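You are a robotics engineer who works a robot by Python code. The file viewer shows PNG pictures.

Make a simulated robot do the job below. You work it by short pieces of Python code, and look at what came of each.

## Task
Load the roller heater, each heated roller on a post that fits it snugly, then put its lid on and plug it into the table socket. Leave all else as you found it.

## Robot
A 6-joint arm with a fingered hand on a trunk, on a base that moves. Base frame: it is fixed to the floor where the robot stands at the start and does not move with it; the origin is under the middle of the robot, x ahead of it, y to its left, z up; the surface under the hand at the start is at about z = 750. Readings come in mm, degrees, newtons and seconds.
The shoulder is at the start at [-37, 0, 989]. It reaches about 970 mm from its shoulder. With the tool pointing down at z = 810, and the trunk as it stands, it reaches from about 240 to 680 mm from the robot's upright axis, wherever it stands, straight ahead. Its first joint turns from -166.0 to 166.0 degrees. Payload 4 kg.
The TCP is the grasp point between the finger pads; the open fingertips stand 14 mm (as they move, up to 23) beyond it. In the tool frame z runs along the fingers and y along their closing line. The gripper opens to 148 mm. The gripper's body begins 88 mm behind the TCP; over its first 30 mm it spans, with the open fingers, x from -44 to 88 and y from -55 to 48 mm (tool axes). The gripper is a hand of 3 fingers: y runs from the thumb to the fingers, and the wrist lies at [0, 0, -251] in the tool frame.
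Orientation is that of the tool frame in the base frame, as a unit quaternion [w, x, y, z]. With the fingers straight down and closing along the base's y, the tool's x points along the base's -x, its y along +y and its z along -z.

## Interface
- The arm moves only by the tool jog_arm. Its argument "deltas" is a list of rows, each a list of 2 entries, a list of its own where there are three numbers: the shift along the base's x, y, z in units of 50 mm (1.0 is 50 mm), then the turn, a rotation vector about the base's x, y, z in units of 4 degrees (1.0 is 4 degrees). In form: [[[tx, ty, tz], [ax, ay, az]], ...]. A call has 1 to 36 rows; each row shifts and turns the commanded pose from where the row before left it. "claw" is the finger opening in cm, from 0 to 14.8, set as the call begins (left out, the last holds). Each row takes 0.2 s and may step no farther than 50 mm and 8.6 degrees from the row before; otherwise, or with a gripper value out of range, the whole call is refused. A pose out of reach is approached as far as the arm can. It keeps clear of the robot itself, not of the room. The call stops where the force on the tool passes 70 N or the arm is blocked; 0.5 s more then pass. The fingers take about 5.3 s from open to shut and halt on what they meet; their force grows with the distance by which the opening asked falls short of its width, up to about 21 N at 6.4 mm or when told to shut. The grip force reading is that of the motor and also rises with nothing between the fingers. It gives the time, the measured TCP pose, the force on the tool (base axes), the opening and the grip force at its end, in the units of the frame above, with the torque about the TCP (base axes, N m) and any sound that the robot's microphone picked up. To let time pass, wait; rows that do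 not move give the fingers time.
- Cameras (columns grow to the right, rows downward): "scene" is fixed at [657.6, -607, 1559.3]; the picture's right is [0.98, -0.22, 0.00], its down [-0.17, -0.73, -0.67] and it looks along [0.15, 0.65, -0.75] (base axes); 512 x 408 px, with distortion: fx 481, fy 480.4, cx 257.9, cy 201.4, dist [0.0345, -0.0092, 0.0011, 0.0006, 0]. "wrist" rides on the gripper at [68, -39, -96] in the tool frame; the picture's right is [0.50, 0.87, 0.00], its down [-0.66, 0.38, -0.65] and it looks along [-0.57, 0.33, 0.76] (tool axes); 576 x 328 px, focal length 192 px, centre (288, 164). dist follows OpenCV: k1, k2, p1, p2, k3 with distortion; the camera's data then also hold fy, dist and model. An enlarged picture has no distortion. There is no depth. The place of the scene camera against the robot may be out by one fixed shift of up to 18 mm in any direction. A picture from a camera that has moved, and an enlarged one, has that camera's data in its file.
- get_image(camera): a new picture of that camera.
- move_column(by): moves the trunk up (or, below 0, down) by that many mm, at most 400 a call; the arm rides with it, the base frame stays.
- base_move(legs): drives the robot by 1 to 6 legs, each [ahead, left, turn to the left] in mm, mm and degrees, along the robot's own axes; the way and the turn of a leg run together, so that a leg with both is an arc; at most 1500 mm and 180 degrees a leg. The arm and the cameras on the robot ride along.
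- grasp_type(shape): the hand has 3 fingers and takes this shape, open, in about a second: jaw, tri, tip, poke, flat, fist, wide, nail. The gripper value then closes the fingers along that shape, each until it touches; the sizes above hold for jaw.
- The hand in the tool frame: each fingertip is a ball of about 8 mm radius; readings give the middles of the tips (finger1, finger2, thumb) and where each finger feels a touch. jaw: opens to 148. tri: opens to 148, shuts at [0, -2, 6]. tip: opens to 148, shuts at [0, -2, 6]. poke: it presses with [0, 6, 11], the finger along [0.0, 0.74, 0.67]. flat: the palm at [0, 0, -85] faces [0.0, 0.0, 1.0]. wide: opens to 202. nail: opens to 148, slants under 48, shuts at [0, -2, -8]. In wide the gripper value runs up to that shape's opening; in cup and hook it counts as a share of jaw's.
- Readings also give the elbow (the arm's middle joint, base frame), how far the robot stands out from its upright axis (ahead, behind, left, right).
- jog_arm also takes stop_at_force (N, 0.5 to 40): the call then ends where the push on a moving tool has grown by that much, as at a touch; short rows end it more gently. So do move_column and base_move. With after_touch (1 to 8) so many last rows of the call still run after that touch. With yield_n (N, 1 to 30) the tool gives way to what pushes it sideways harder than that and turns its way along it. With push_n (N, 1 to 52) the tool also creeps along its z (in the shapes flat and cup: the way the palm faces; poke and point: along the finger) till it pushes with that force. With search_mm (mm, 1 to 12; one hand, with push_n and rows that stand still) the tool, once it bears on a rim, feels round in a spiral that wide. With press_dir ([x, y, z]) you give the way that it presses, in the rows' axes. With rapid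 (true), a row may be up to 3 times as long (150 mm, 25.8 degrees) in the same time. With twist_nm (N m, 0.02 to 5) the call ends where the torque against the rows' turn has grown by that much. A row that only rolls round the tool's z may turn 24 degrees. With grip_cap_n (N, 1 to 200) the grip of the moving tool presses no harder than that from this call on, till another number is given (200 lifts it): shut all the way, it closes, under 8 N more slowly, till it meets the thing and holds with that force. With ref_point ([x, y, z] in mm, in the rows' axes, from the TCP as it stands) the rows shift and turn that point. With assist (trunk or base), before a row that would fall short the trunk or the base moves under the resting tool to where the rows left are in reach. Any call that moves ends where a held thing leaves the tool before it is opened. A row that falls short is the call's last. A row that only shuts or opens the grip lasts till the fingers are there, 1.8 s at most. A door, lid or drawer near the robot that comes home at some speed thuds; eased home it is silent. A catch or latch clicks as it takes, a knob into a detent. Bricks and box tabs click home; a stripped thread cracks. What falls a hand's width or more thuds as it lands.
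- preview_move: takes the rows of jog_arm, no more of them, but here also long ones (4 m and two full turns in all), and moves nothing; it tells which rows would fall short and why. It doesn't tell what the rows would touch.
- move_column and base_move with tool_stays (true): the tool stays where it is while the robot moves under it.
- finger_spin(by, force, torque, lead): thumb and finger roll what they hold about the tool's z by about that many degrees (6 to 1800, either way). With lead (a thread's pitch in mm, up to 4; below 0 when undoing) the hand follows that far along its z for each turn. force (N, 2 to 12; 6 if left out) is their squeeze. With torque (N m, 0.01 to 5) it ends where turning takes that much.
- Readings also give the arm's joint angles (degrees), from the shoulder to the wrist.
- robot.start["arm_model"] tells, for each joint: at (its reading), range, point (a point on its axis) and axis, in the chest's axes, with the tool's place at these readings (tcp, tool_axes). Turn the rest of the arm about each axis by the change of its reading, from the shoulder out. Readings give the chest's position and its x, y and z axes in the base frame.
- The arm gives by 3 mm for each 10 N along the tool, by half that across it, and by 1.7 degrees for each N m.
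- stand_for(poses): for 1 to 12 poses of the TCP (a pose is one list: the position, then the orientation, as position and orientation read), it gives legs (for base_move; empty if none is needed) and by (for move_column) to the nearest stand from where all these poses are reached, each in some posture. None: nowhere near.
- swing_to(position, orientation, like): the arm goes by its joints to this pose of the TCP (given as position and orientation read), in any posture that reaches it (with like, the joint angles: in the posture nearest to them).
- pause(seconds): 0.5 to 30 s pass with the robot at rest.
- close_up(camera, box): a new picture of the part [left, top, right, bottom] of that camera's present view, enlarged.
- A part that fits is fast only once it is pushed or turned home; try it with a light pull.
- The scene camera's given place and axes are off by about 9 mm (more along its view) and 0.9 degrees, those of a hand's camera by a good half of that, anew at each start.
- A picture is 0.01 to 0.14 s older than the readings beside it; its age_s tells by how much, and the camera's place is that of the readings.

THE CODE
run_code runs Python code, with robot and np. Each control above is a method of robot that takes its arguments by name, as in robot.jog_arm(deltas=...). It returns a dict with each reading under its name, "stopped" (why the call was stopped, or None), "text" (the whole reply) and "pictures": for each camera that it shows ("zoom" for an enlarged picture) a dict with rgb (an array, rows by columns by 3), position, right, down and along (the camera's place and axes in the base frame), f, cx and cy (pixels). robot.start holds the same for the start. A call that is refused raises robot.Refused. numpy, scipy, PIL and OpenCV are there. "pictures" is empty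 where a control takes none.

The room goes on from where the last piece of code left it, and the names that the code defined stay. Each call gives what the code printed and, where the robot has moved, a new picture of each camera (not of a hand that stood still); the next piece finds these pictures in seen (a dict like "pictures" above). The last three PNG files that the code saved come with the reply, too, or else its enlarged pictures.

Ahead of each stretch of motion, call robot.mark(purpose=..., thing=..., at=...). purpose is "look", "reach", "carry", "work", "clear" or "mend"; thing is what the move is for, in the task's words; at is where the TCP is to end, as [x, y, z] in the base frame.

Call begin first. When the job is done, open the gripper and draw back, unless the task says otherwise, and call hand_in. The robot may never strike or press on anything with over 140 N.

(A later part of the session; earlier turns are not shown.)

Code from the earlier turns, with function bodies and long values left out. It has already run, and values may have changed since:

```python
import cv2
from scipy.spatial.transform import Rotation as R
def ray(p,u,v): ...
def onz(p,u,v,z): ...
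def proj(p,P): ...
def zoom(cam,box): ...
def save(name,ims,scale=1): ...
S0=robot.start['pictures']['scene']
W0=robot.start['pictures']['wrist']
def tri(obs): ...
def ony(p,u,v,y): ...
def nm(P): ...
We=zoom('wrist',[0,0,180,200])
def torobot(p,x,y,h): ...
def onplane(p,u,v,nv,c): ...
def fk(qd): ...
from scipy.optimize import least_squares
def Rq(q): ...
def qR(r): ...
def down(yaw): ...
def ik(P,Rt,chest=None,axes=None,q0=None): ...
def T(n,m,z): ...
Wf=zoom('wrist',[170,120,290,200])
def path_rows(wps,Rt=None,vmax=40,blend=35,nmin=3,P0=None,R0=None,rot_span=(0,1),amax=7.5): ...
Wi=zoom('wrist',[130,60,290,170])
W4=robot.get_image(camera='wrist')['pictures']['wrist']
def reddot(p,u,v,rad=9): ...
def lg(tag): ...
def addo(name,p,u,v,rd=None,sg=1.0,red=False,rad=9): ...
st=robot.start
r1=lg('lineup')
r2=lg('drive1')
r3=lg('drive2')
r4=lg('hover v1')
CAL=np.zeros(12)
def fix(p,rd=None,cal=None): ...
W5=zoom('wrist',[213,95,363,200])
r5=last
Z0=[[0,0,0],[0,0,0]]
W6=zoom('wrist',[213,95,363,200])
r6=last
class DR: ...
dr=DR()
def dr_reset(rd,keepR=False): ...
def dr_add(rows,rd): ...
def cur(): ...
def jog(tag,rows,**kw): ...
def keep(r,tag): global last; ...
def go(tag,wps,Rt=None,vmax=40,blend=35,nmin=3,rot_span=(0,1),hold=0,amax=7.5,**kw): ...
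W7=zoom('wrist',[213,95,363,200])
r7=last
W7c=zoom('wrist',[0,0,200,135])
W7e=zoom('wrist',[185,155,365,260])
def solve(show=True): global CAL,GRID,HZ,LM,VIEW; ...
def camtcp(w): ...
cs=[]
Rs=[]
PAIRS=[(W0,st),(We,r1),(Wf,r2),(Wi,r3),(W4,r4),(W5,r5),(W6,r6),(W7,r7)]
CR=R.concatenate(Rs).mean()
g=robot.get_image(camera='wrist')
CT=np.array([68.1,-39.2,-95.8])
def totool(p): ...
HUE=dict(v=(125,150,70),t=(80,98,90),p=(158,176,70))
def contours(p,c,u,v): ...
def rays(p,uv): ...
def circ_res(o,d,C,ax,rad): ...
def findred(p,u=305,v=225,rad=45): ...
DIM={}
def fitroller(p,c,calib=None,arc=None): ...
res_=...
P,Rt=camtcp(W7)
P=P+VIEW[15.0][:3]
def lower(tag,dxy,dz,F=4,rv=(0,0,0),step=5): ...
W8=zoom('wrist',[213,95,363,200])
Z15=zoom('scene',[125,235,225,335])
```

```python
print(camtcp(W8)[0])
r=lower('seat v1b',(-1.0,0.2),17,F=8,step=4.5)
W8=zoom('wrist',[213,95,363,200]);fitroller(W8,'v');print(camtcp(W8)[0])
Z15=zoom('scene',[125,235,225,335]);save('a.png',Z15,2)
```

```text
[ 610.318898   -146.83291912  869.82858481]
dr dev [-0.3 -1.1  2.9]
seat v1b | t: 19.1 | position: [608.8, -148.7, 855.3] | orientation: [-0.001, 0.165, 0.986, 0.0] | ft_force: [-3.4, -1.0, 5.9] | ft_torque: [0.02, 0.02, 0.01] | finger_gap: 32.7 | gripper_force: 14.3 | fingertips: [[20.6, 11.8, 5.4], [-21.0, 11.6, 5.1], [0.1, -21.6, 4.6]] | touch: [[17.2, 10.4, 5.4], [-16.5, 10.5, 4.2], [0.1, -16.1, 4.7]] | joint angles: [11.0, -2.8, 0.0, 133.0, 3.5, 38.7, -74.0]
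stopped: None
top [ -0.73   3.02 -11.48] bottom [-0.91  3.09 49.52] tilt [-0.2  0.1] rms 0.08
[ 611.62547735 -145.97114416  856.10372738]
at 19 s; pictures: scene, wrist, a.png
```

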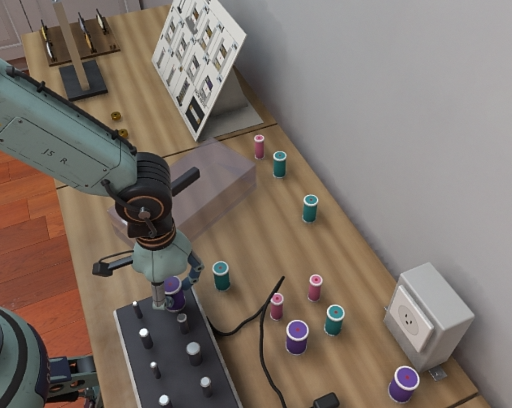

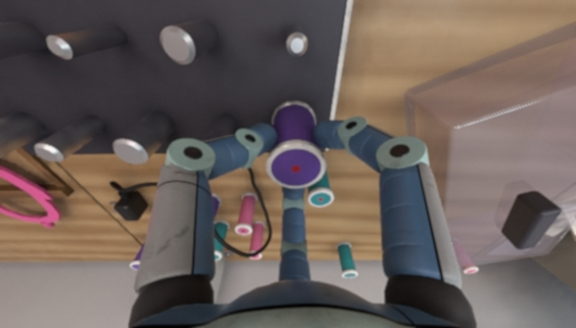

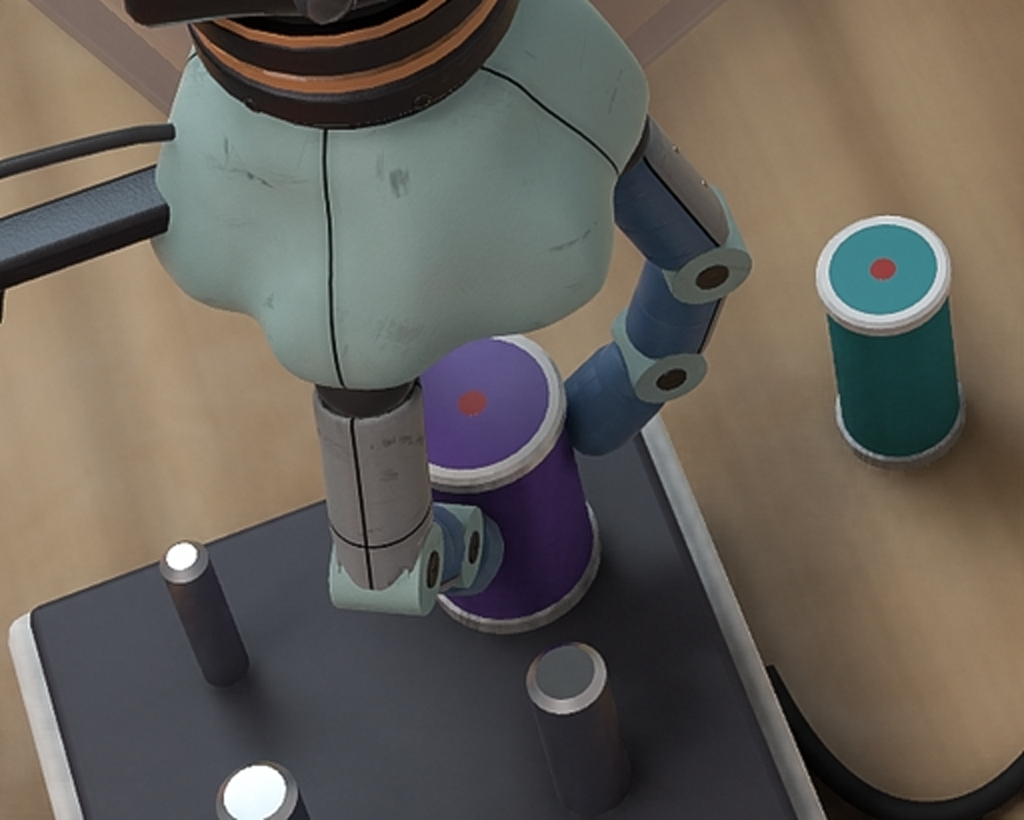

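```python
GC=np.array([-0.6,2.4,0])
def dr_cam(w):
    P,Rt=camtcp(w);dr.off.append(P-dr.P);dr.offR.append(dr.R.inv()*Rt)
def release(thing,claw,up=32,shift=(0,0)):
    p=cur()[0];robot.mark(purpose='clear',thing=thing,at=[float(p[0]),float(p[1]),float(p[2]+up)])
    rows=[[[shift[0]/100,shift[1]/100,1/50],[0,0,0]]]*2+[Z0]+[[[0,0,k*(up-2)/50],[0,0,0]] for k in(.15,.35,.5)]
    return jog('release',rows,claw=claw)
def reach(name,thing,claw,yaw=-19,via=None,z=801,zh=885):
    Rt=down(yaw);P=LM[name]-Rt.apply(GC);P[2]=z
    robot.mark(purpose='reach',thing=thing,at=P.round(1).tolist())
    p=cur()[0];d=(P-p)*[1,1,0];d/=np.linalg.norm(d)
    wps=(via or [p+d*40+[0,0,18]])+[[P[0],P[1],zh],P]
    go('at '+name,wps,Rt,blend=45,claw=claw,rot_span=(0,.8))
    global Wz
    Wz=zoom('wrist',[213,95,363,200]);dr_cam(Wz)
def standing(c):
    u,v=findred(Wz);o,d=rays(totool(Wz),np.array([[u,v]]));zt=cur()[0][2]-811.3
    C=o+d[0]*(zt-o[2])/d[0,2];print('standing at',C.round(2));return C
dr_cam(W8)
release('large purple heated roller',4.8)
reach('p1','small pink heated roller',3.8)
standing('p');fitroller(Wz,'p',calib=(cur()[0][2]-811.3,np.array([0,0,1.])))
save('a.png',Wz,2)
```

```text
dr dev [ 0.4 -0.1 -1.4]
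release | t: 20.8 | position: [610.2, -147.5, 885.2] | orientation: [-0.001, 0.165, 0.986, 0.0] | ft_force: [1.1, -0.6, -0.3] | ft_torque: [0.0, -0.02, 0.02] | finger_gap: 50.0 | gripper_force: 0.0 | fingertips: [[27.5, 16.2, 6.5], [-27.9, 15.4, 4.5], [0.4, -32.4, 6.2]] | joint angles: [11.0, -6.5, 0.0, 131.1, 3.1, 44.1, -73.5]
dr dev [ 1.4  1.  -2.2]
at p1 | t: 24.7 | position: [857.9, 251.0, 798.8] | orientation: [-0.001, 0.165, 0.986, -0.001] | ft_force: [-0.2, 0.1, -0.4] | ft_torque: [0.0, -0.02, 0.0] | finger_gap: 38.8 | gripper_force: 0.1 | fingertips: [[23.0, 13.4, 4.4], [-23.6, 13.5, 5.1], [0.4, -27.6, 5.6]] | joint angles: [-24.9, 59.2, 0.0, 32.0, -4.9, 78.5, -35.0]
standing at [ -0.76   1.3  -10.82]
disc 8.73 0.08 len,rad,side [ 5.780e+01  1.054e+01 -1.000e-02] 0.07
at 25 s; pictures: scene, wrist, a.png
```

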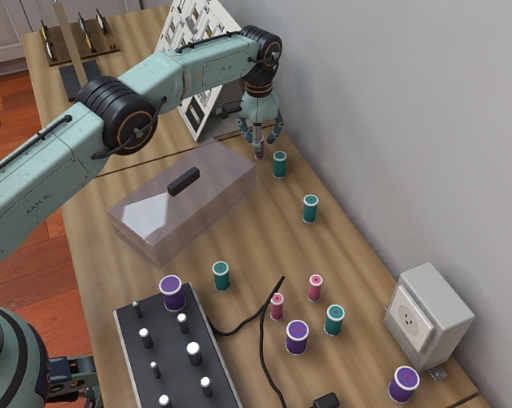

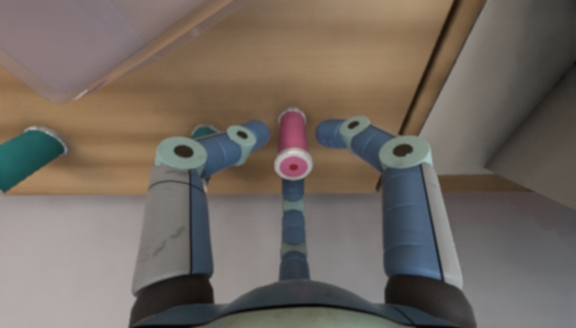

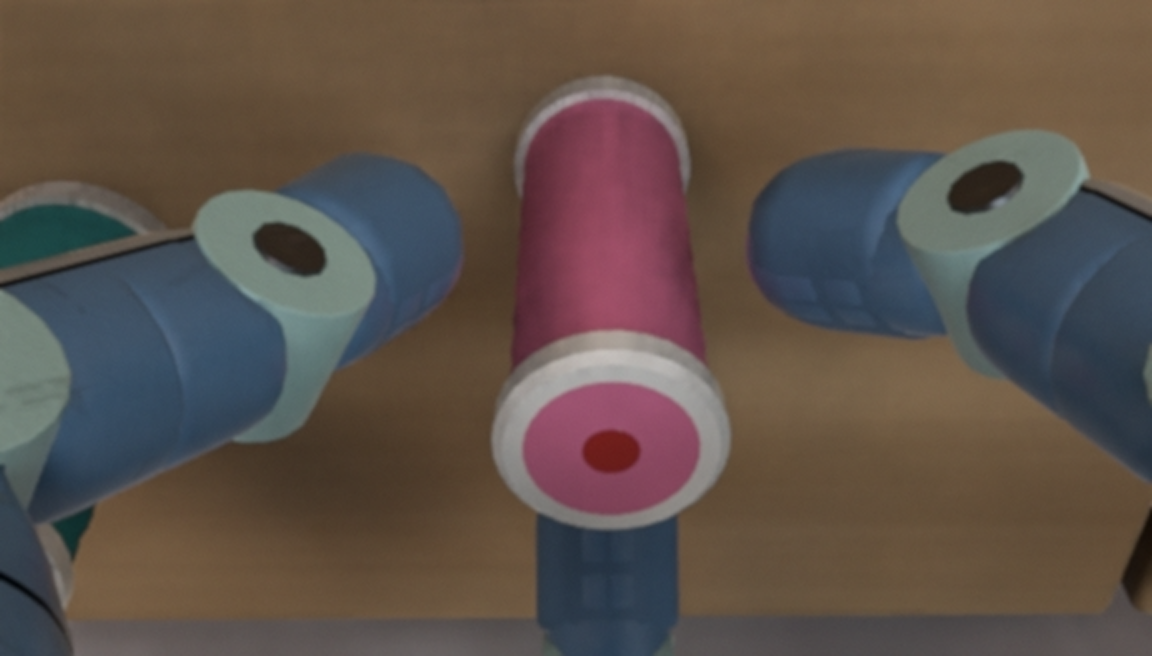

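```python
def grip(name,C=None):
    d=np.zeros(3)
    if C is not None:
        d=cur()[1].apply((C-GC)*[1,1,0]);d[2]=0
        if np.linalg.norm(d)<1.5: d*=0
    r=jog('grip '+name,[[(d/50).tolist(),[0,0,0]],Z0,Z0],claw=0,grip_cap_n=14)
    assert r['gripper_force']>8 and r['finger_gap']>14
def carry(c,post,thing,yaw,via=None,zh=922):
    Rt=down(yaw);global Wz,HELD
    HELD=fitroller(zoom('wrist',[213,95,363,200]),c)
    P=LM[post]-Rt.apply(HELD[1]);P[2]=zh
    robot.mark(purpose='carry',thing=thing,at=[round(float(P[0]),1),round(float(P[1]),1),856.0])
    p=cur()[0];d=(P-p)*[1,1,0];L=np.linalg.norm(d);d/=L
    wps=(via or [[p[0]+5*d[0],p[1]+5*d[1],915]])+[P-d*min(70,L*.4)+[0,0,936-zh],P]
    go('over '+post,wps,Rt,blend=55,hold=1,rot_span=(.12,1))
    return aim(c,post)
def aim(c,post):
    global Wz,HELD,Zs
    Wz=zoom('wrist',[213,95,363,200]);dr_cam(Wz);HELD=fitroller(Wz,c);P,Rt=cur()
    top=P+Rt.apply(HELD[0]);bot=P+Rt.apply(HELD[1]);print('DR: post-bottom',(LM[post]-bot).round(2))
    u,v=proj(fix(S0),top)[0];box=[u-42,v-25,u+48,v+47]
    if box[3]>408: box[1]-=box[3]-408;box[3]=408
    Zs=zoom('scene',[int(b) for b in box]);uv=proj(fix(Zs),top)[0];out=LM[post]-bot
    try:
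        a=reddot(Zs,*uv,16);a=reddot(Zs,*a,14);Ts=onz(fix(Zs),*a,top[2]);print('scene dot',np.round(a,1),'top-DR',(Ts-top).round(2),'post-bottom',(out-(Ts-top)).round(2))
    except Exception as e: print(e)
    ax=Rt.apply(HELD[2]);print('tilt fix rv',np.degrees(np.cross(ax,[0,0,-1])).round(2))
    Wf_=robot.get_image(camera='wrist')['pictures']['wrist'];t=totool(Wf_);im=cv2.resize(Wf_['rgb'],None,fx=2,fy=2,interpolation=cv2.INTER_CUBIC)
    for k in LM:
        if len(k)==2 and k[0] in 'FB':
            Q=Rt.inv().apply(LM[k]-P)
            if (Q-t['position'])@t['along']>10: x,y=proj(t,Q)[0]*2;cv2.drawMarker(im,(int(x),int(y)),(0,255,0),cv2.MARKER_CROSS,9,1)
    save('a.png',Zs,2);save('b.png',im)
    return out
grip('p1')
out=carry('p','F1','small pink heated roller',-79)
```

```text
dr dev [ 0.8  0.5 -2.1]
grip p1 | t: 26.5 | position: [858.0, 251.0, 798.6] | orientation: [-0.001, 0.165, 0.986, -0.001] | ft_force: [-0.4, 0.5, 0.7] | mean force: [0.18, -0.07, 0.15] | ft_torque: [0.0, -0.01, -0.03] | finger_gap: 21.5 | gripper_force: 13.7 | fingertips: [[15.1, 7.5, 5.1], [-14.5, 8.3, 5.3], [0.5, -15.0, 4.7]] | touch: [[10.9, 5.6, 4.9], [-11.5, 6.5, 5.3], [-0.6, -9.7, 5.5]] | joint angles: [-24.9, 59.1, 0.0, 32.0, -4.9, 78.4, -35.0]
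top [ -1.14   2.89 -12.05] bottom [-1.71  2.52 48.95] tilt [-0.5 -0.3] rms 0.07
dr dev [ 0.2 -3.1 -0.7]
over F1 | t: 30.5 | position: [546.4, -158.8, 921.0] | orientation: [-0.001, 0.637, 0.771, 0.004] | ft_force: [0.6, 0.0, -0.9] | ft_torque: [0.01, 0.01, 0.01] | finger_gap: 21.1 | gripper_force: 13.8 | fingertips: [[14.7, 9.0, 5.3], [-15.6, 9.0, 5.9], [0.5, -15.0, 4.7]] | touch: [[10.3, 7.7, 4.5], [-9.6, 6.5, 5.3], [-1.4, -10.4, 4.7]] | joint angles: [14.6, -19.5, 0.0, 138.1, 4.2, 50.1, -17.4]
top [ -1.5    3.09 -12.03] bottom [-1.36  2.23 48.96] tilt [ 0.1 -0.8] rms 0.07
DR: post-bottom [ -0.35   0.28 -21.59]
scene dot [244.2 139.5] top-DR [0.58 0.89 0.  ] post-bottom [ -0.93  -0.61 -21.59]
tilt fix rv [-0.13 -0.76 -0.  ]
at 31 s; pictures: scene, wrist, a.png, b.png
```

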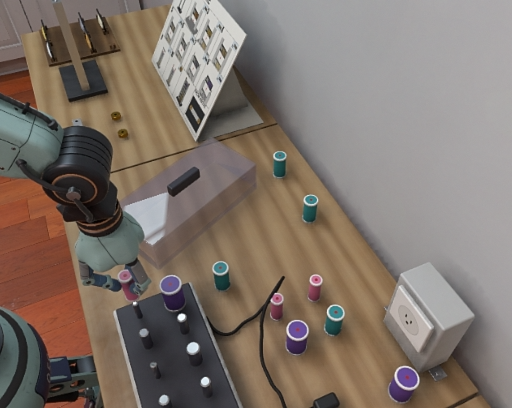

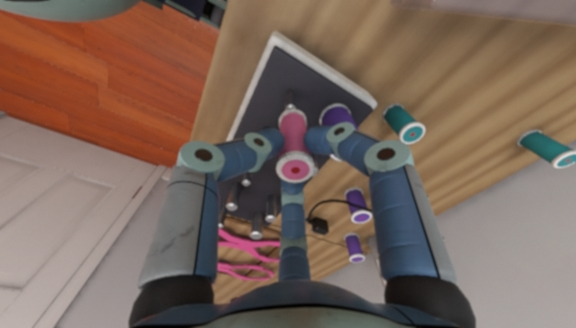

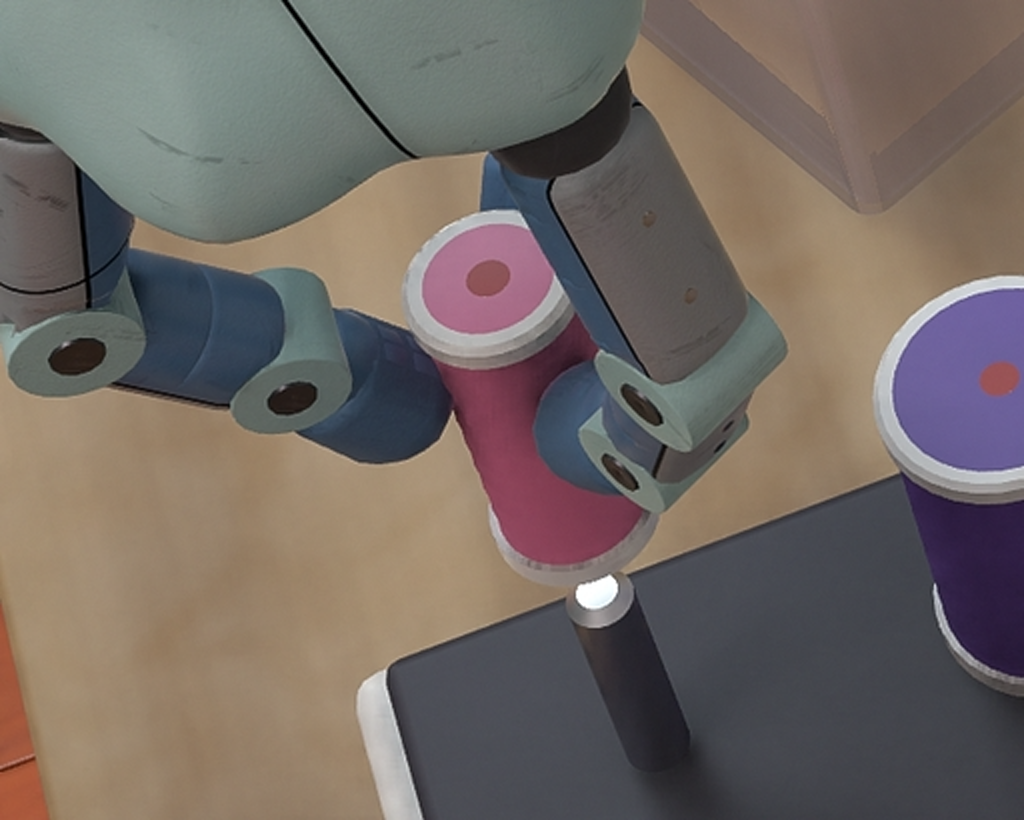

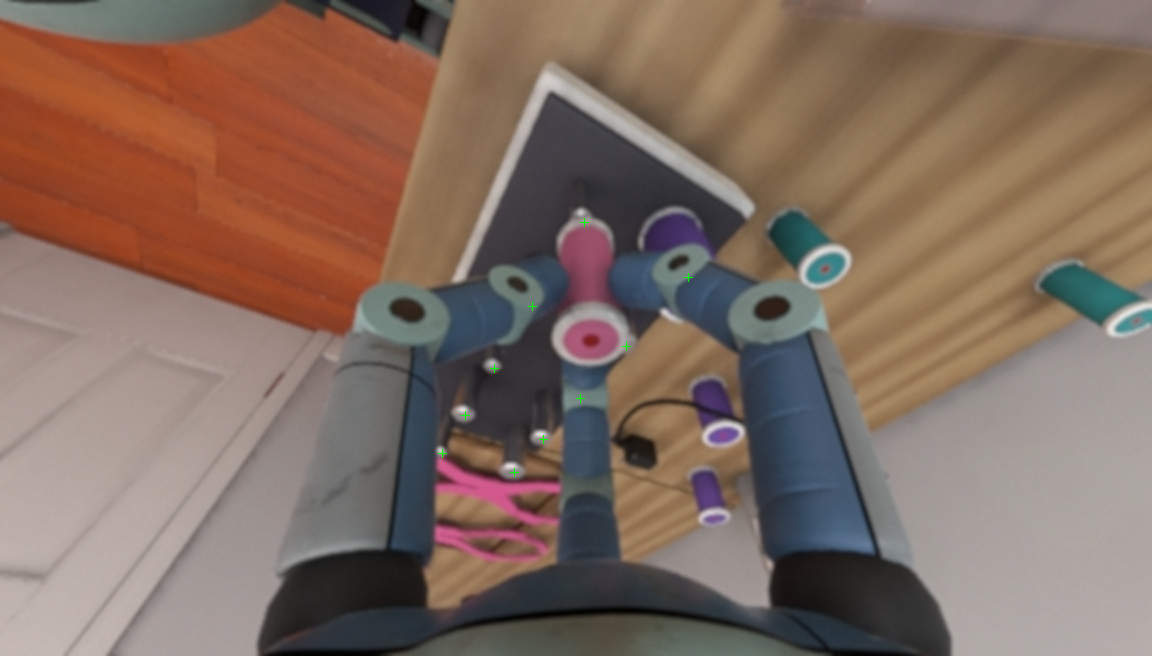

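```python
r9=last
W9a=zoom('wrist',[252,85,332,135]);W9b=zoom('wrist',[205,170,385,275]);W9c=zoom('wrist',[380,90,576,200])
save('a.png',W9a,2);save('b.png',W9b,2);save('c.png',W9c,2)
```

```text
at 31 s; pictures: a.png, b.png, c.png
```

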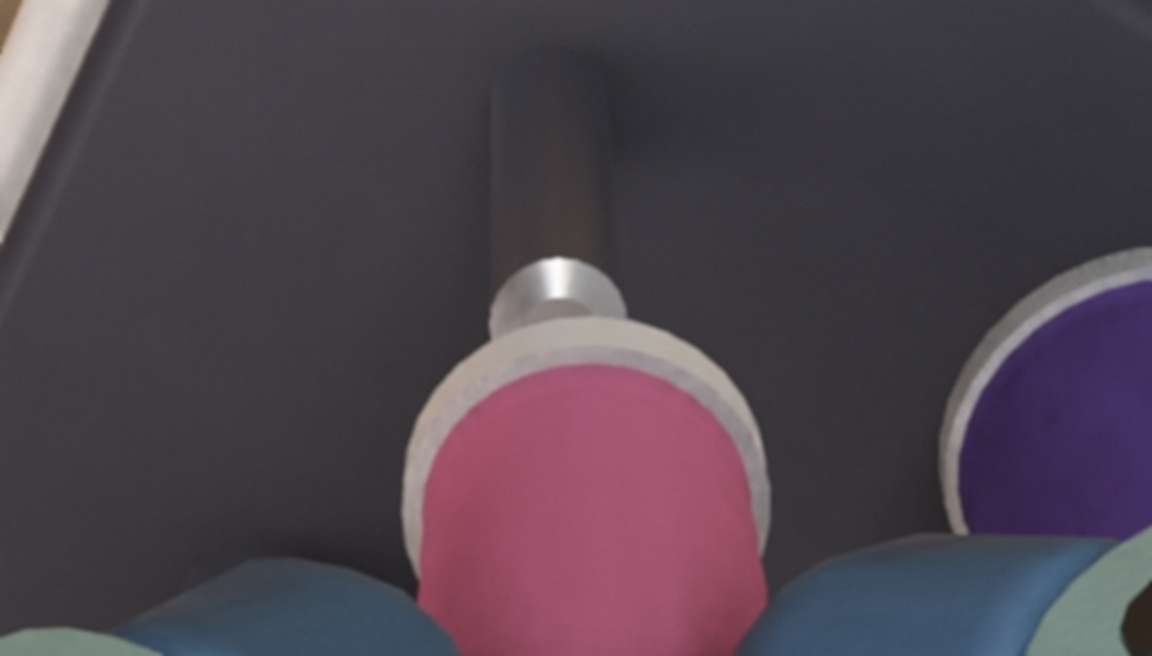

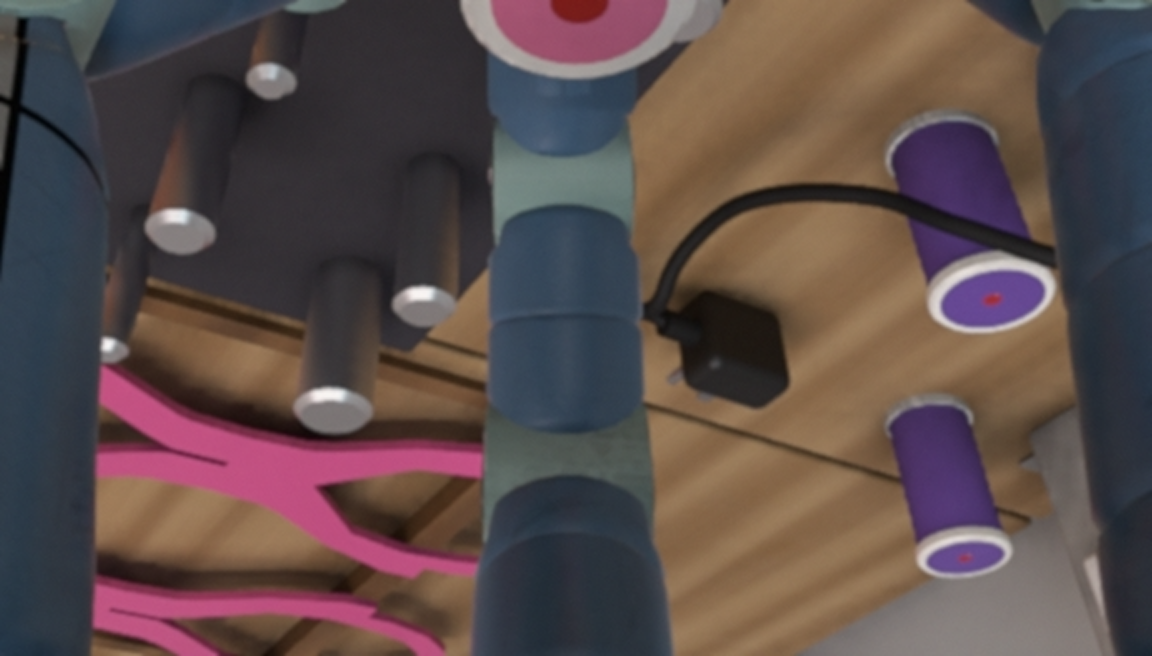

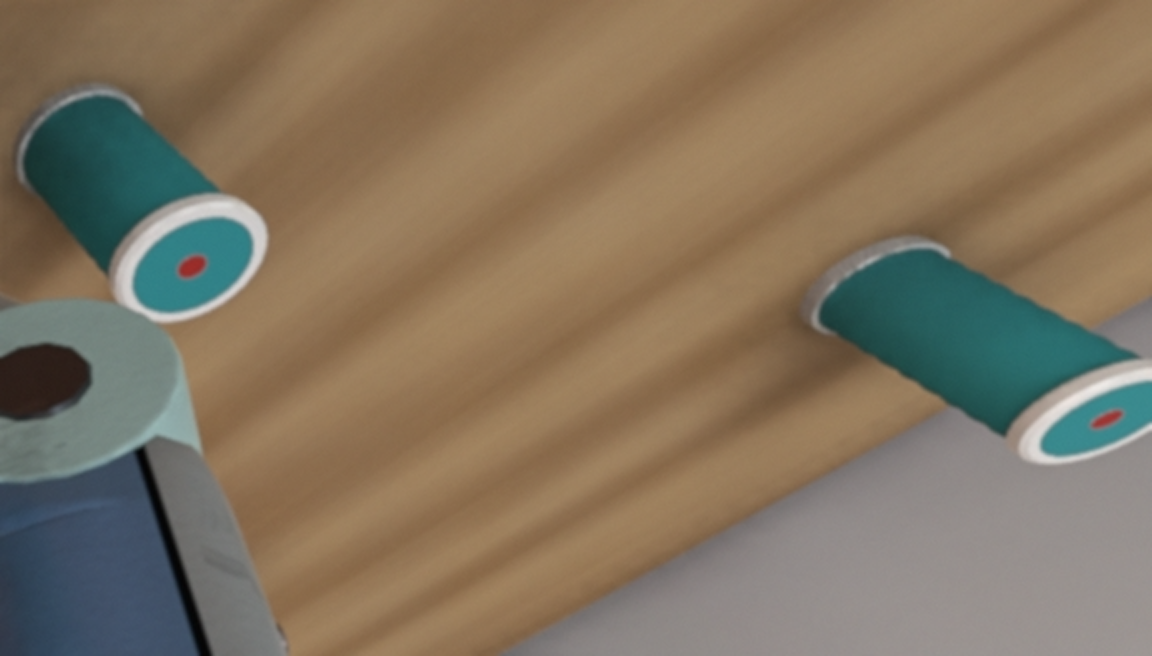

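```python
addo('F1',W9a,559/2,333/2,r9,1.5)
for k,(u,v) in dict(F3=(271,87),F4=(180,238),B4=(425,312),B5=(332,417)).items(): addo(k,W9b,u/2,v/2,r9,1.5)
addo('v2',W9b,496,150,r9,1,True,7);addo('v3',W9b,482.5,279,r9,1,True,5);addo('t4',W9c,95.5,133,r9,1,True,10);addo('t2',W9c,553.5,209,r9,1,True,10)
addo('held9',Wz,*findred(Wz),r9);addo('held9',Zs,244.2,139.5)
solve()
def viewpose(w,rd):
    P,Rt=camtcp(w);v=VIEW[rd['t']];dR=R.from_rotvec(np.radians(v[3:]));Rt=dR*Rt
    return np.array(w['position'])+v[:3]-Rt.apply(CT),Rt
HELD=fitroller(Wz,'p');P,Rt=viewpose(Wz,r9);print(P,cur()[0],LM['F1']-(P+Rt.apply(HELD[1])),LM['F1']-(P+Rt.apply(HELD[0])))
```

```text
cal [ 9.41 -4.84  7.39  0.38  0.68 -0.1  -0.53 -2.75 -6.1   0.13  0.18  0.49] sd [2.45 1.52 2.07 0.1  0.13 0.12 0.49 0.61 0.82 0.08 0.09 0.11 0.94 0.78
 0.77 0.92 0.12 0.2  0.17] hz 811.8 grid [ 601.8  -265.44  851.22   11.02   63.83   57.74]
{'held7': [610.7, -145.5, 930.0], 'held9': [550.4, -158.2, 934.5], 'p1': [857.4, 251.5, 811.8], 'p2': [869.6, -161.1, 811.8], 'p3': [790.2, -182.6, 811.8], 't1': [890.1, 179.8, 811.8], 't2': [919.1, 30.8, 811.8], 't3': [883.0, -232.2, 811.8], 't4': [702.9, -94.6, 811.8], 'v1': [890.1, 103.3, 811.8], 'v2': [809.0, -248.9, 811.8], 'v3': [953.9, -365.5, 811.8], 'F1': [548.4, -158.2, 851.2], 'F2': [559.4, -214.9, 851.2], 'F3': [570.5, -271.5, 851.2], 'F4': [581.5, -328.2, 851.2], 'F5': [592.6, -384.9, 851.2], 'B1': [611.0, -146.0, 851.2], 'B2': [622.1, -202.7, 851.2], 'B3': [633.1, -259.3, 851.2], 'B4': [644.2, -316.0, 851.2], 'B5': [655.2, -372.7, 851.2]}
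[('tip', False, 1.0), ('tip', False, 1.1), ('tip', False, 0.9), ('tip', False, 1.0), ('tip', True, 1.7), ('tip', True, 1.0), ('tip', True, 1.0), ('tip', False, 1.0), ('tip', False, 1.7)]
{0.0: [-0.07, -0.06, -0.08, 0.02, 0.02, -0.03], 2.6: [-0.02, -0.0, -0.08, 0.01, 0.03, 0.0], 4.6: [-0.43, -0.19, 0.31, -0.0, -0.05, -0.07], 5.9: [0.16, -0.61, -0.02, -0.09, -0.02, -0.08], 9.1: [-0.26, 0.24, -0.49, 0.02, 0.06, 0.0], 10.6: [0.4, -0.08, 0.42, 0.05, -0.08, -0.01], 15.0: [0.33, 0.14, -0.0, -0.07, -0.02, 0.04], 30.5: [-0.16, 0.6, -0.12, 0.05, -0.03, 0.12]}
top [ -1.2    2.43 -12.69] bottom [-1.    1.56 48.31] tilt [ 0.2 -0.8] rms 0.07
[ 548.08574149 -157.73352989  921.34637435] [ 546.44793679 -156.79036493  921.06023385] [ -1.69343351  -0.10575423 -21.82521096] [ -2.23883432   0.36284912 -82.82097269]
at 31 s; pictures: none, as the robot has not moved
```

```python
GC=np.array([-0.7,2.1,0])
def standing(c):
    u,v=findred(Wz);o,d=rays(totool(Wz),np.array([[u,v]]));zt=cur()[0][2]-HZ
    C=o+d[0]*(zt-o[2])/d[0,2];print('standing at',C.round(2));return C
def seated(c,post):
    w=zoom('wrist',[213,95,363,200]);h=fitroller(w,c);z=(camtcp(w)[0][2]+last['position'][2])/2-h[1][2]
    print('roller bottom z',round(z,1),'force',last['ft_force']);return z
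r=lower('seat p1',(-1.7,-0.1),69,F=7)
z=seated('p','F1')
```

```text
dr dev [-0.5 -1.1  1.2]
seat p1 | t: 33.8 | position: [544.5, -158.0, 853.2] | orientation: [0.0, 0.637, 0.771, 0.002] | ft_force: [1.3, -1.9, 4.0] | ft_torque: [0.01, -0.03, 0.01] | finger_gap: 21.0 | gripper_force: 13.7 | fingertips: [[13.3, 9.3, 4.6], [-15.6, 9.0, 5.9], [0.5, -15.0, 4.7]] | touch: [[9.8, 5.8, 4.6], [-10.6, 6.8, 4.9], [-1.0, -9.5, 4.8]] | joint angles: [13.5, -11.3, 0.0, 144.2, 4.9, 35.7, -17.7]
stopped: None
top [ -1.52   2.32 -12.99] bottom [-1.45  1.97 48.01] tilt [ 0.1 -0.3] rms 0.07
roller bottom z 806.1 force [1.3, -1.9, 4.0]
at 34 s; pictures: scene, wrist, 096_zoom.png
```

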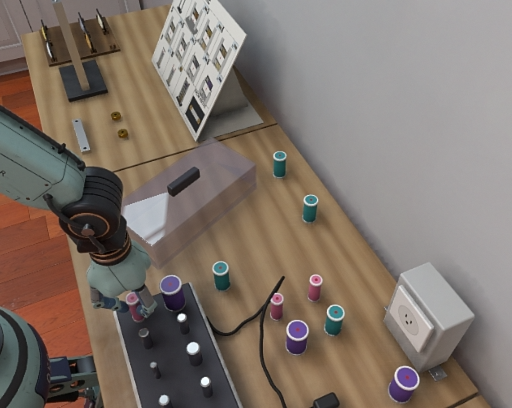

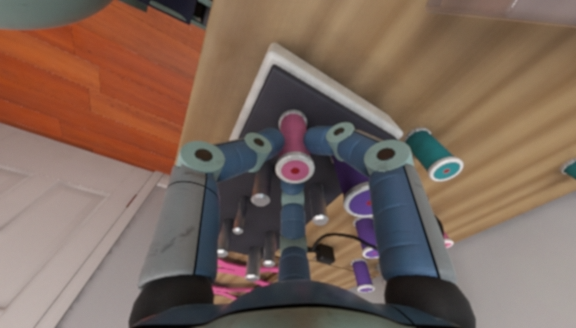

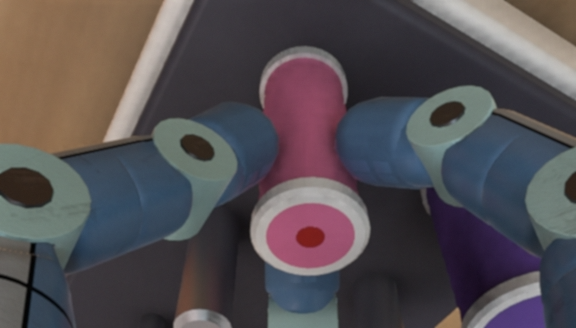

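```python
release('small pink heated roller',3.5)
reach('t2','medium teal heated roller',4.4,yaw=-79,z=802)
C=standing('t');fitroller(Wz,'t',calib=(cur()[0][2]-HZ,np.array([0,0,1.])))
save('a.png',Wz,2)
```

```text
dr dev [-1.1 -0.5  1.6]
release | t: 35.5 | position: [543.9, -157.8, 885.9] | orientation: [0.0, 0.637, 0.771, 0.002] | ft_force: [0.2, 0.4, 0.7] | ft_torque: [-0.02, 0.03, 0.0] | finger_gap: 33.4 | gripper_force: 0.1 | fingertips: [[21.6, 12.8, 6.0], [-22.0, 12.6, 6.1], [-0.2, -24.7, 5.4]] | joint angles: [13.9, -15.8, 0.0, 141.8, 4.4, 42.6, -17.3]
dr dev [ 0.4 -0.4 -0.2]
at t2 | t: 38.8 | position: [917.3, 30.2, 801.8] | orientation: [0.0, 0.637, 0.771, -0.002] | ft_force: [-0.7, -0.5, -0.7] | ft_torque: [0.02, 0.01, -0.05] | finger_gap: 42.8 | gripper_force: 0.0 | fingertips: [[26.0, 14.6, 5.9], [-26.0, 14.3, 6.3], [0.1, -30.8, 6.2]] | joint angles: [-5.5, 46.6, 0.0, 55.2, -1.3, 66.8, 5.4]
standing at [-0.97  1.37 -9.58]
disc 11.99 0.09 len,rad,side [58.45 13.64  0.11] 0.08
at 39 s; pictures: scene, wrist, a.png
```

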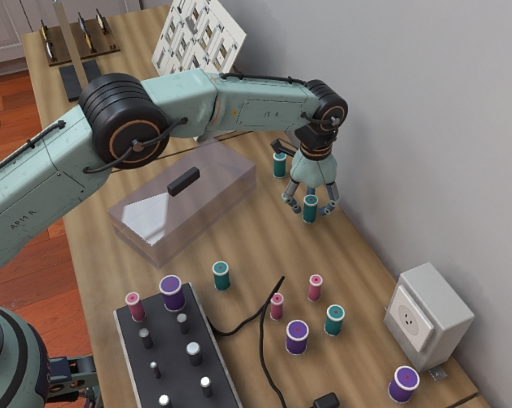

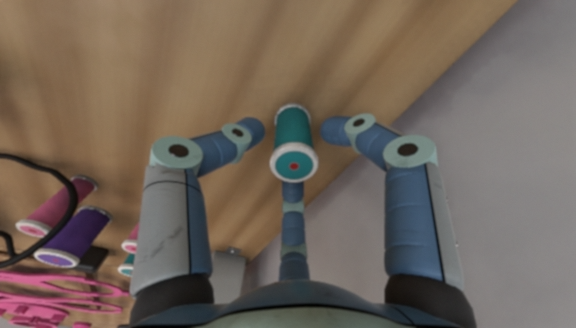

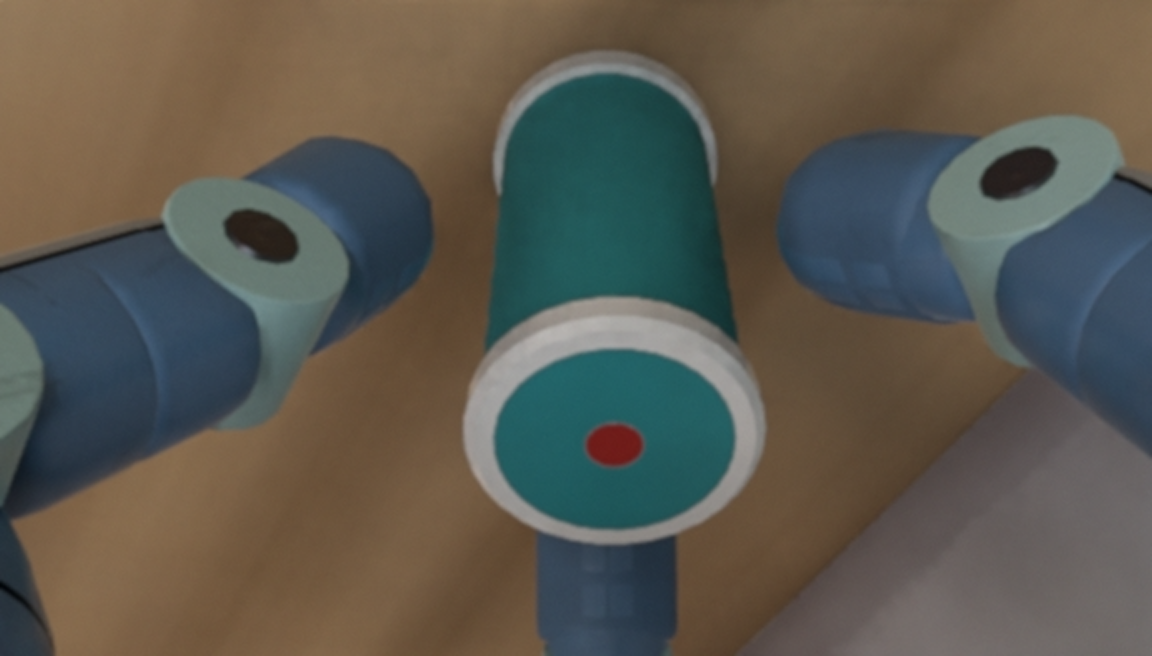

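```python
def aim(c,post):
    global Wz,HELD,Zs
    Wz=zoom('wrist',[213,95,363,200]);dr_cam(Wz);HELD=fitroller(Wz,c);P,Rt=cur()
    top=P+Rt.apply(HELD[0]);bot=P+Rt.apply(HELD[1]);out=LM[post]-bot;print('DR: post-bottom',out.round(2))
    u,v=proj(fix(S0),top)[0];box=[u-42,v-25,u+48,v+47];ok=False
    if box[3]>408: box[1]-=box[3]-408;box[3]=408
    Zs=zoom('scene',[int(b) for b in box]);uv=proj(fix(Zs),top)[0]
    try:
        a=reddot(Zs,*uv,16);a=reddot(Zs,*a,14);Ts=onz(fix(Zs),*a,top[2])
        s=Zs['rgb'][int(a[1])-5:int(a[1])+6,int(a[0])-6:int(a[0])+7].astype(float);frac=((s[...,0]-s[...,2])/s.sum(-1)>.17).mean()
        ok=frac>.9 and np.linalg.norm(Ts-top)<3
        print('scene dot',np.round(a,1),'red',round(frac,2),'top-DR',(Ts-top).round(2))
        if ok: out=out-(Ts-top)*.85
    except Exception as e: print(e)
    ax=Rt.apply(HELD[2]);rv=np.degrees(np.cross(ax,[0,0,-1]));print('tilt fix rv',rv.round(2),'corr',out.round(2),'ok',ok)
    save('a.png',Zs,2)
    return out,ok and np.linalg.norm(rv)<1.8
def seat(c,post,out):
    lower('seat '+post,out[:2],-out[2]+47,F=7);return seated(c,post)
grip('t2',C)
out,ok=carry('t','F2','medium teal heated roller',-79,zh=924)
if ok: z=seat('t','F2',out)
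```

```text
dr dev [ 0.1 -0.1 -0.2]
grip t2 | t: 40.3 | position: [917.3, 30.2, 802.2] | orientation: [0.001, 0.637, 0.771, -0.001] | ft_force: [-0.9, 0.5, -0.7] | mean force: [-0.03, 0.19, 0.3] | ft_torque: [0.01, -0.03, 0.02] | finger_gap: 25.3 | gripper_force: 10.0 | fingertips: [[18.6, 11.7, 5.6], [-16.6, 10.3, 5.9], [-0.3, -19.5, 5.7]] | touch: [[13.9, 6.9, 6.5], [-13.1, 8.3, 6.0], [1.5, -14.9, 6.0]] | joint angles: [-5.5, 46.5, 0.0, 55.3, -1.3, 66.7, 5.4]
top [-0.49  0.91 -9.8 ] bottom [-1.12  1.31 51.2 ] tilt [-0.6  0.4] rms 0.08
dr dev [-1.3 -0.8  3.1]
over F2 | t: 44.0 | position: [556.4, -214.7, 927.2] | orientation: [0.002, 0.637, 0.771, 0.0] | ft_force: [-0.7, 0.4, -1.2] | ft_torque: [0.05, -0.01, -0.01] | finger_gap: 25.3 | gripper_force: 13.9 | fingertips: [[17.9, 9.8, 6.0], [-16.6, 10.3, 5.9], [-0.3, -19.5, 5.7]] | touch: [[14.1, 6.5, 5.9], [-12.7, 7.2, 6.1], [1.2, -14.9, 6.5]] | joint angles: [27.0, -16.9, 0.0, 135.3, 6.6, 51.4, -31.2]
top [ -0.38   0.6  -10.03] bottom [-0.73  1.27 50.97] tilt [-0.3  0.6] rms 0.08
DR: post-bottom [ 9.900e-01  1.000e-02 -2.295e+01]
scene dot [234.3 139.4] red 0.96 top-DR [-1.73  2.45  0.  ]
tilt fix rv [0.27 0.7  0.  ] corr [ 9.900e-01  1.000e-02 -2.295e+01] ok False
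at 44 s; pictures: scene, wrist, a.png
```

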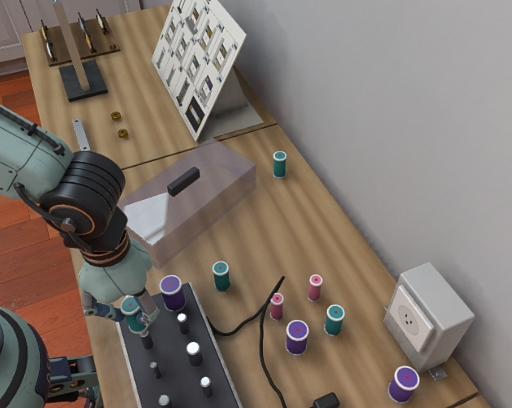

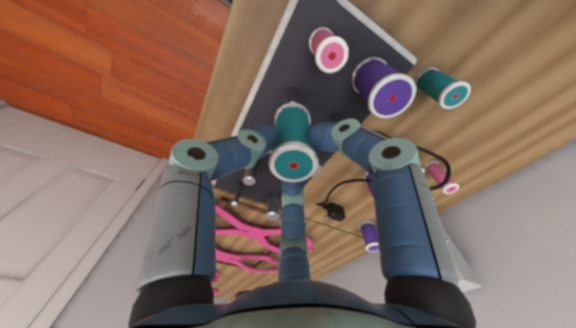

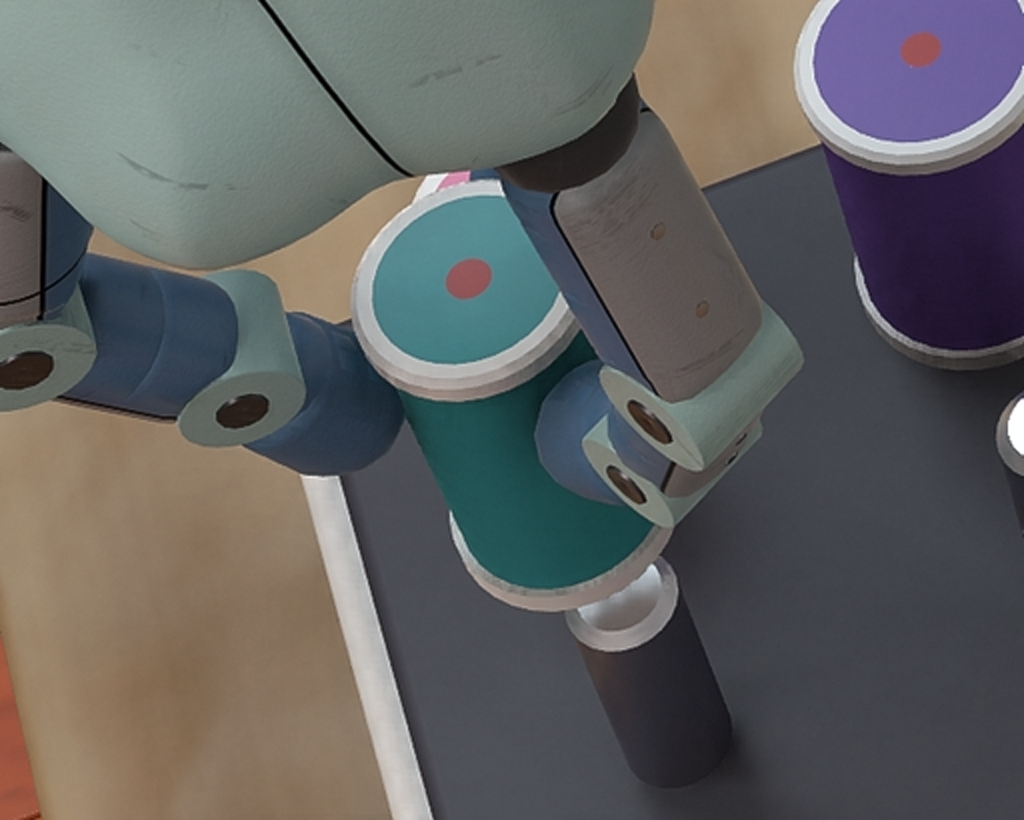

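```python
DOTS={k:LM[k].copy() for k in ['t1','t3','t4','p2','p3','v2','v3']}
ZL=867.0
for k in('B1','F1'): DOTS[k]=np.r_[LM[k][:2],ZL]
def blob(p,uv,rad):
    im=p['rgb'].astype(float);m=((im[...,0]>1.55*im[...,1])&(im[...,0]>1.55*im[...,2])&(np.abs(im[...,1]-im[...,2])<.2*im[...,0])).astype(np.uint8)
    n,lab,stt,cen=cv2.connectedComponentsWithStats(m);best=None
    for i in range(1,n):
        dd=np.linalg.norm(cen[i]+.5-uv)
        if stt[i,4]>8 and dd<rad and (best is None or stt[i,4]>best[1]): best=(cen[i]+.5,stt[i,4])
    return best
def seedot(cam,Pw,P=None,Rt=None):
    f=(lambda p:fix(p)) if cam=='scene' else totool
    Q=Pw if cam=='scene' else Rt.inv().apply(Pw-P);t=f(S0 if cam=='scene' else W0);H,W=t['rgb'].shape[:2]
    if (Q-t['position'])@t['along']<20: return None
    u,v=proj(t,Q)[0]
    if not(4<u<W-4 and 4<v<H-4): return None
    w,h=W/5,H/5;l=np.clip(u-w/2,0,W-w);tp=np.clip(v-h/2,0,H-h);z=f(zoom(cam,[int(l),int(tp),int(l+w),int(tp+h)]))
    a=np.linspace(0,2*np.pi,24,endpoint=False);ring=proj(z,Q+2.8*np.c_[np.cos(a),np.sin(a),0*a]);area=cv2.contourArea(ring.astype(np.float32));uv=proj(z,Q)[0]
    b=blob(z,uv,2*np.linalg.norm(ring-uv,axis=1).max())
    if b is None or not .6<b[1]/area<1.4: return None
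    return ray(z,*b[0])
def update_dots():
    for k in DOTS:
        if k[0] in 'FB':
            rr=seedot('scene',DOTS[k])
            if rr: o,d=rr;DOTS[k]=o+d*(ZL-o[2])/d[2];print(k,(DOTS[k]-LM[k])[:2].round(1),end=' ')
    print()
def locate(held=None,extra=()):
    w=robot.get_image(camera='wrist')['pictures']['wrist'];Pc,Rc=camtcp(w);P=(Pc+np.array(last['position']))/2;Rt=R.concatenate([Rc,Rq(last['orientation'])]).mean()
    ob=[(k,Q,seedot('wrist',Q,P,Rt)) for k,Q in DOTS.items()];ob=[o for o in ob if o[2]]+list(extra)
    hs=seedot('scene',P+Rt.apply(held)) if held is not None else None
    def f(x):
        Rr=R.from_rotvec(np.radians(x[3:]))*Rt;out=list(x[:3]/.7)+list(x[3:]/.12)
        for k,Q,(o,d) in ob:
            q_=Rr.inv().apply(Q-P-x[:3])-o;out+=list(np.cross(q_,d)/(.3+.0006*np.linalg.norm(q_)))
        if hs: out+=list(np.cross(P+x[:3]+Rr.apply(held)-hs[0],hs[1])/.25)
        return np.array(out)
    s=least_squares(f,np.zeros(6),loss='soft_l1',f_scale=2)
    print('locate',[o[0] for o in ob],'scene' if hs else '-','dx',s.x.round(2),'max res',np.abs(s.fun[6:]).max().round(1) if len(s.fun)>6 else None)
    return P+s.x[:3],R.from_rotvec(np.radians(s.x[3:]))*Rt,(len(ob)+bool(hs)>=2 and np.abs(s.fun[6:]).max()<3.5)
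def aim(c,post):
    global Wz,HELD
    Wz=zoom('wrist',[213,95,363,200]);dr_cam(Wz);HELD=fitroller(Wz,c);P,Rt,ok=locate(HELD[0])
    out=LM[post]-(P+Rt.apply(HELD[1]));ax=Rt.apply(HELD[2]);rv=np.degrees(np.cross(ax,[0,0,-1]));print('tilt fix rv',rv.round(2),'corr',out.round(2),'ok',ok)
    save('a.png',Wz)
    return out,ok and np.linalg.norm(rv)<1.8 and np.linalg.norm(out[:2])<5
update_dots()
out,ok=aim('t','F2')
```

```text
B1 [0.7 0.4] 
top [-0.41  0.62 -9.99] bottom [-0.75  1.29 51.01] tilt [-0.3  0.6] rms 0.08
locate ['t4', 'p2', 'B1', 'F1'] scene dx [0.13 1.67 0.09 0.01 0.01 0.04] max res 1.0
tilt fix rv [0.26 0.79 0.  ] corr [  2.22  -0.86 -25.2 ] ok True
at 44 s; pictures: a.png
```

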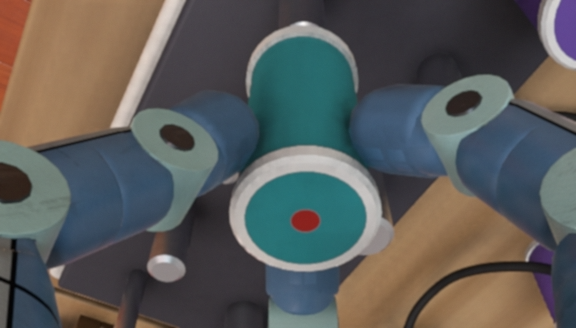

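```python
NAME=dict(p='small pink heated roller',t='medium teal heated roller',v='large purple heated roller')
OPEN=dict(p=3.5,t=4.1,v=4.8)
def finish(c,post,out):
    z=seat(c,post,out)
    assert z<808.0,'not seated'
    DOTS[post]=np.r_[LM[post][:2],ZL]
    release(NAME[c],OPEN[c])
def fetch(name,yaw,**kw):
    c=name[0];reach(name,NAME[c],OPEN[c]+.3,yaw=yaw,z=kw.pop('z',803),**kw);DOTS.pop(name,None);update_dots();return standing(c)
finish('t','F2',out)
C=fetch('t1',-19);save('a.png',Wz)
```

```text
seat F2 | t: 47.7 | position: [559.0, -214.8, 857.6] | orientation: [0.001, 0.633, 0.774, -0.001] | ft_force: [-1.3, -1.5, 2.1] | ft_torque: [-0.01, 0.05, -0.01] | finger_gap: 26.1 | gripper_force: 14.6 | fingertips: [[18.6, 10.0, 5.1], [-16.6, 9.6, 5.5], [-0.3, -19.5, 5.7]] | touch: [[13.8, 6.0, 4.5], [-13.3, 6.8, 5.0], [0.9, -15.9, 5.6]] | joint angles: [25.4, -8.0, 0.0, 140.5, 8.0, 37.3, -32.4] | stopped in row 15: the force on the tool changed by as much as was asked; the commanded pose now lies on the row's line, as far along as the tool got
stopped: stopped in row 15: the force on the tool changed by as much as was asked; the commanded pose now lies on the row's line, as far along as the tool got
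top [ -0.75   0.31 -10.48] bottom [-0.69  0.39 50.52] tilt [0.1 0.1] rms 0.08
roller bottom z 806.9 force [-1.3, -1.5, 2.1]
dr dev [-1.5  1.4 -1.2]
release | t: 49.3 | position: [557.5, -213.4, 888.4] | orientation: [0.001, 0.633, 0.774, -0.001] | ft_force: [-0.7, 0.6, -0.4] | ft_torque: [0.01, 0.02, -0.01] | finger_gap: 41.3 | gripper_force: 0.1 | fingertips: [[23.7, 14.0, 6.4], [-24.6, 13.9, 6.2], [-0.3, -29.1, 6.0]] | joint angles: [26.0, -12.3, 0.0, 138.4, 7.2, 43.7, -31.7]
dr dev [-0.5  0.2  0.6]
at t1 | t: 53.4 | position: [888.2, 178.2, 803.6] | orientation: [-0.001, 0.168, 0.986, 0.001] | ft_force: [0.1, -0.4, 0.3] | ft_torque: [-0.01, 0.02, 0.0] | finger_gap: 44.2 | gripper_force: 0.0 | fingertips: [[26.2, 15.0, 5.5], [-25.9, 14.9, 5.6], [-0.2, -30.4, 5.7]] | joint angles: [-18.4, 53.6, 0.0, 41.8, -3.7, 73.6, -41.1]
B1 [0.6 0.5] F1 [-0.6  0.7] F2 [0.1 0.8] 
standing at [-3.1   2.09 -8.56]
at 53 s; pictures: scene, wrist, a.png
```

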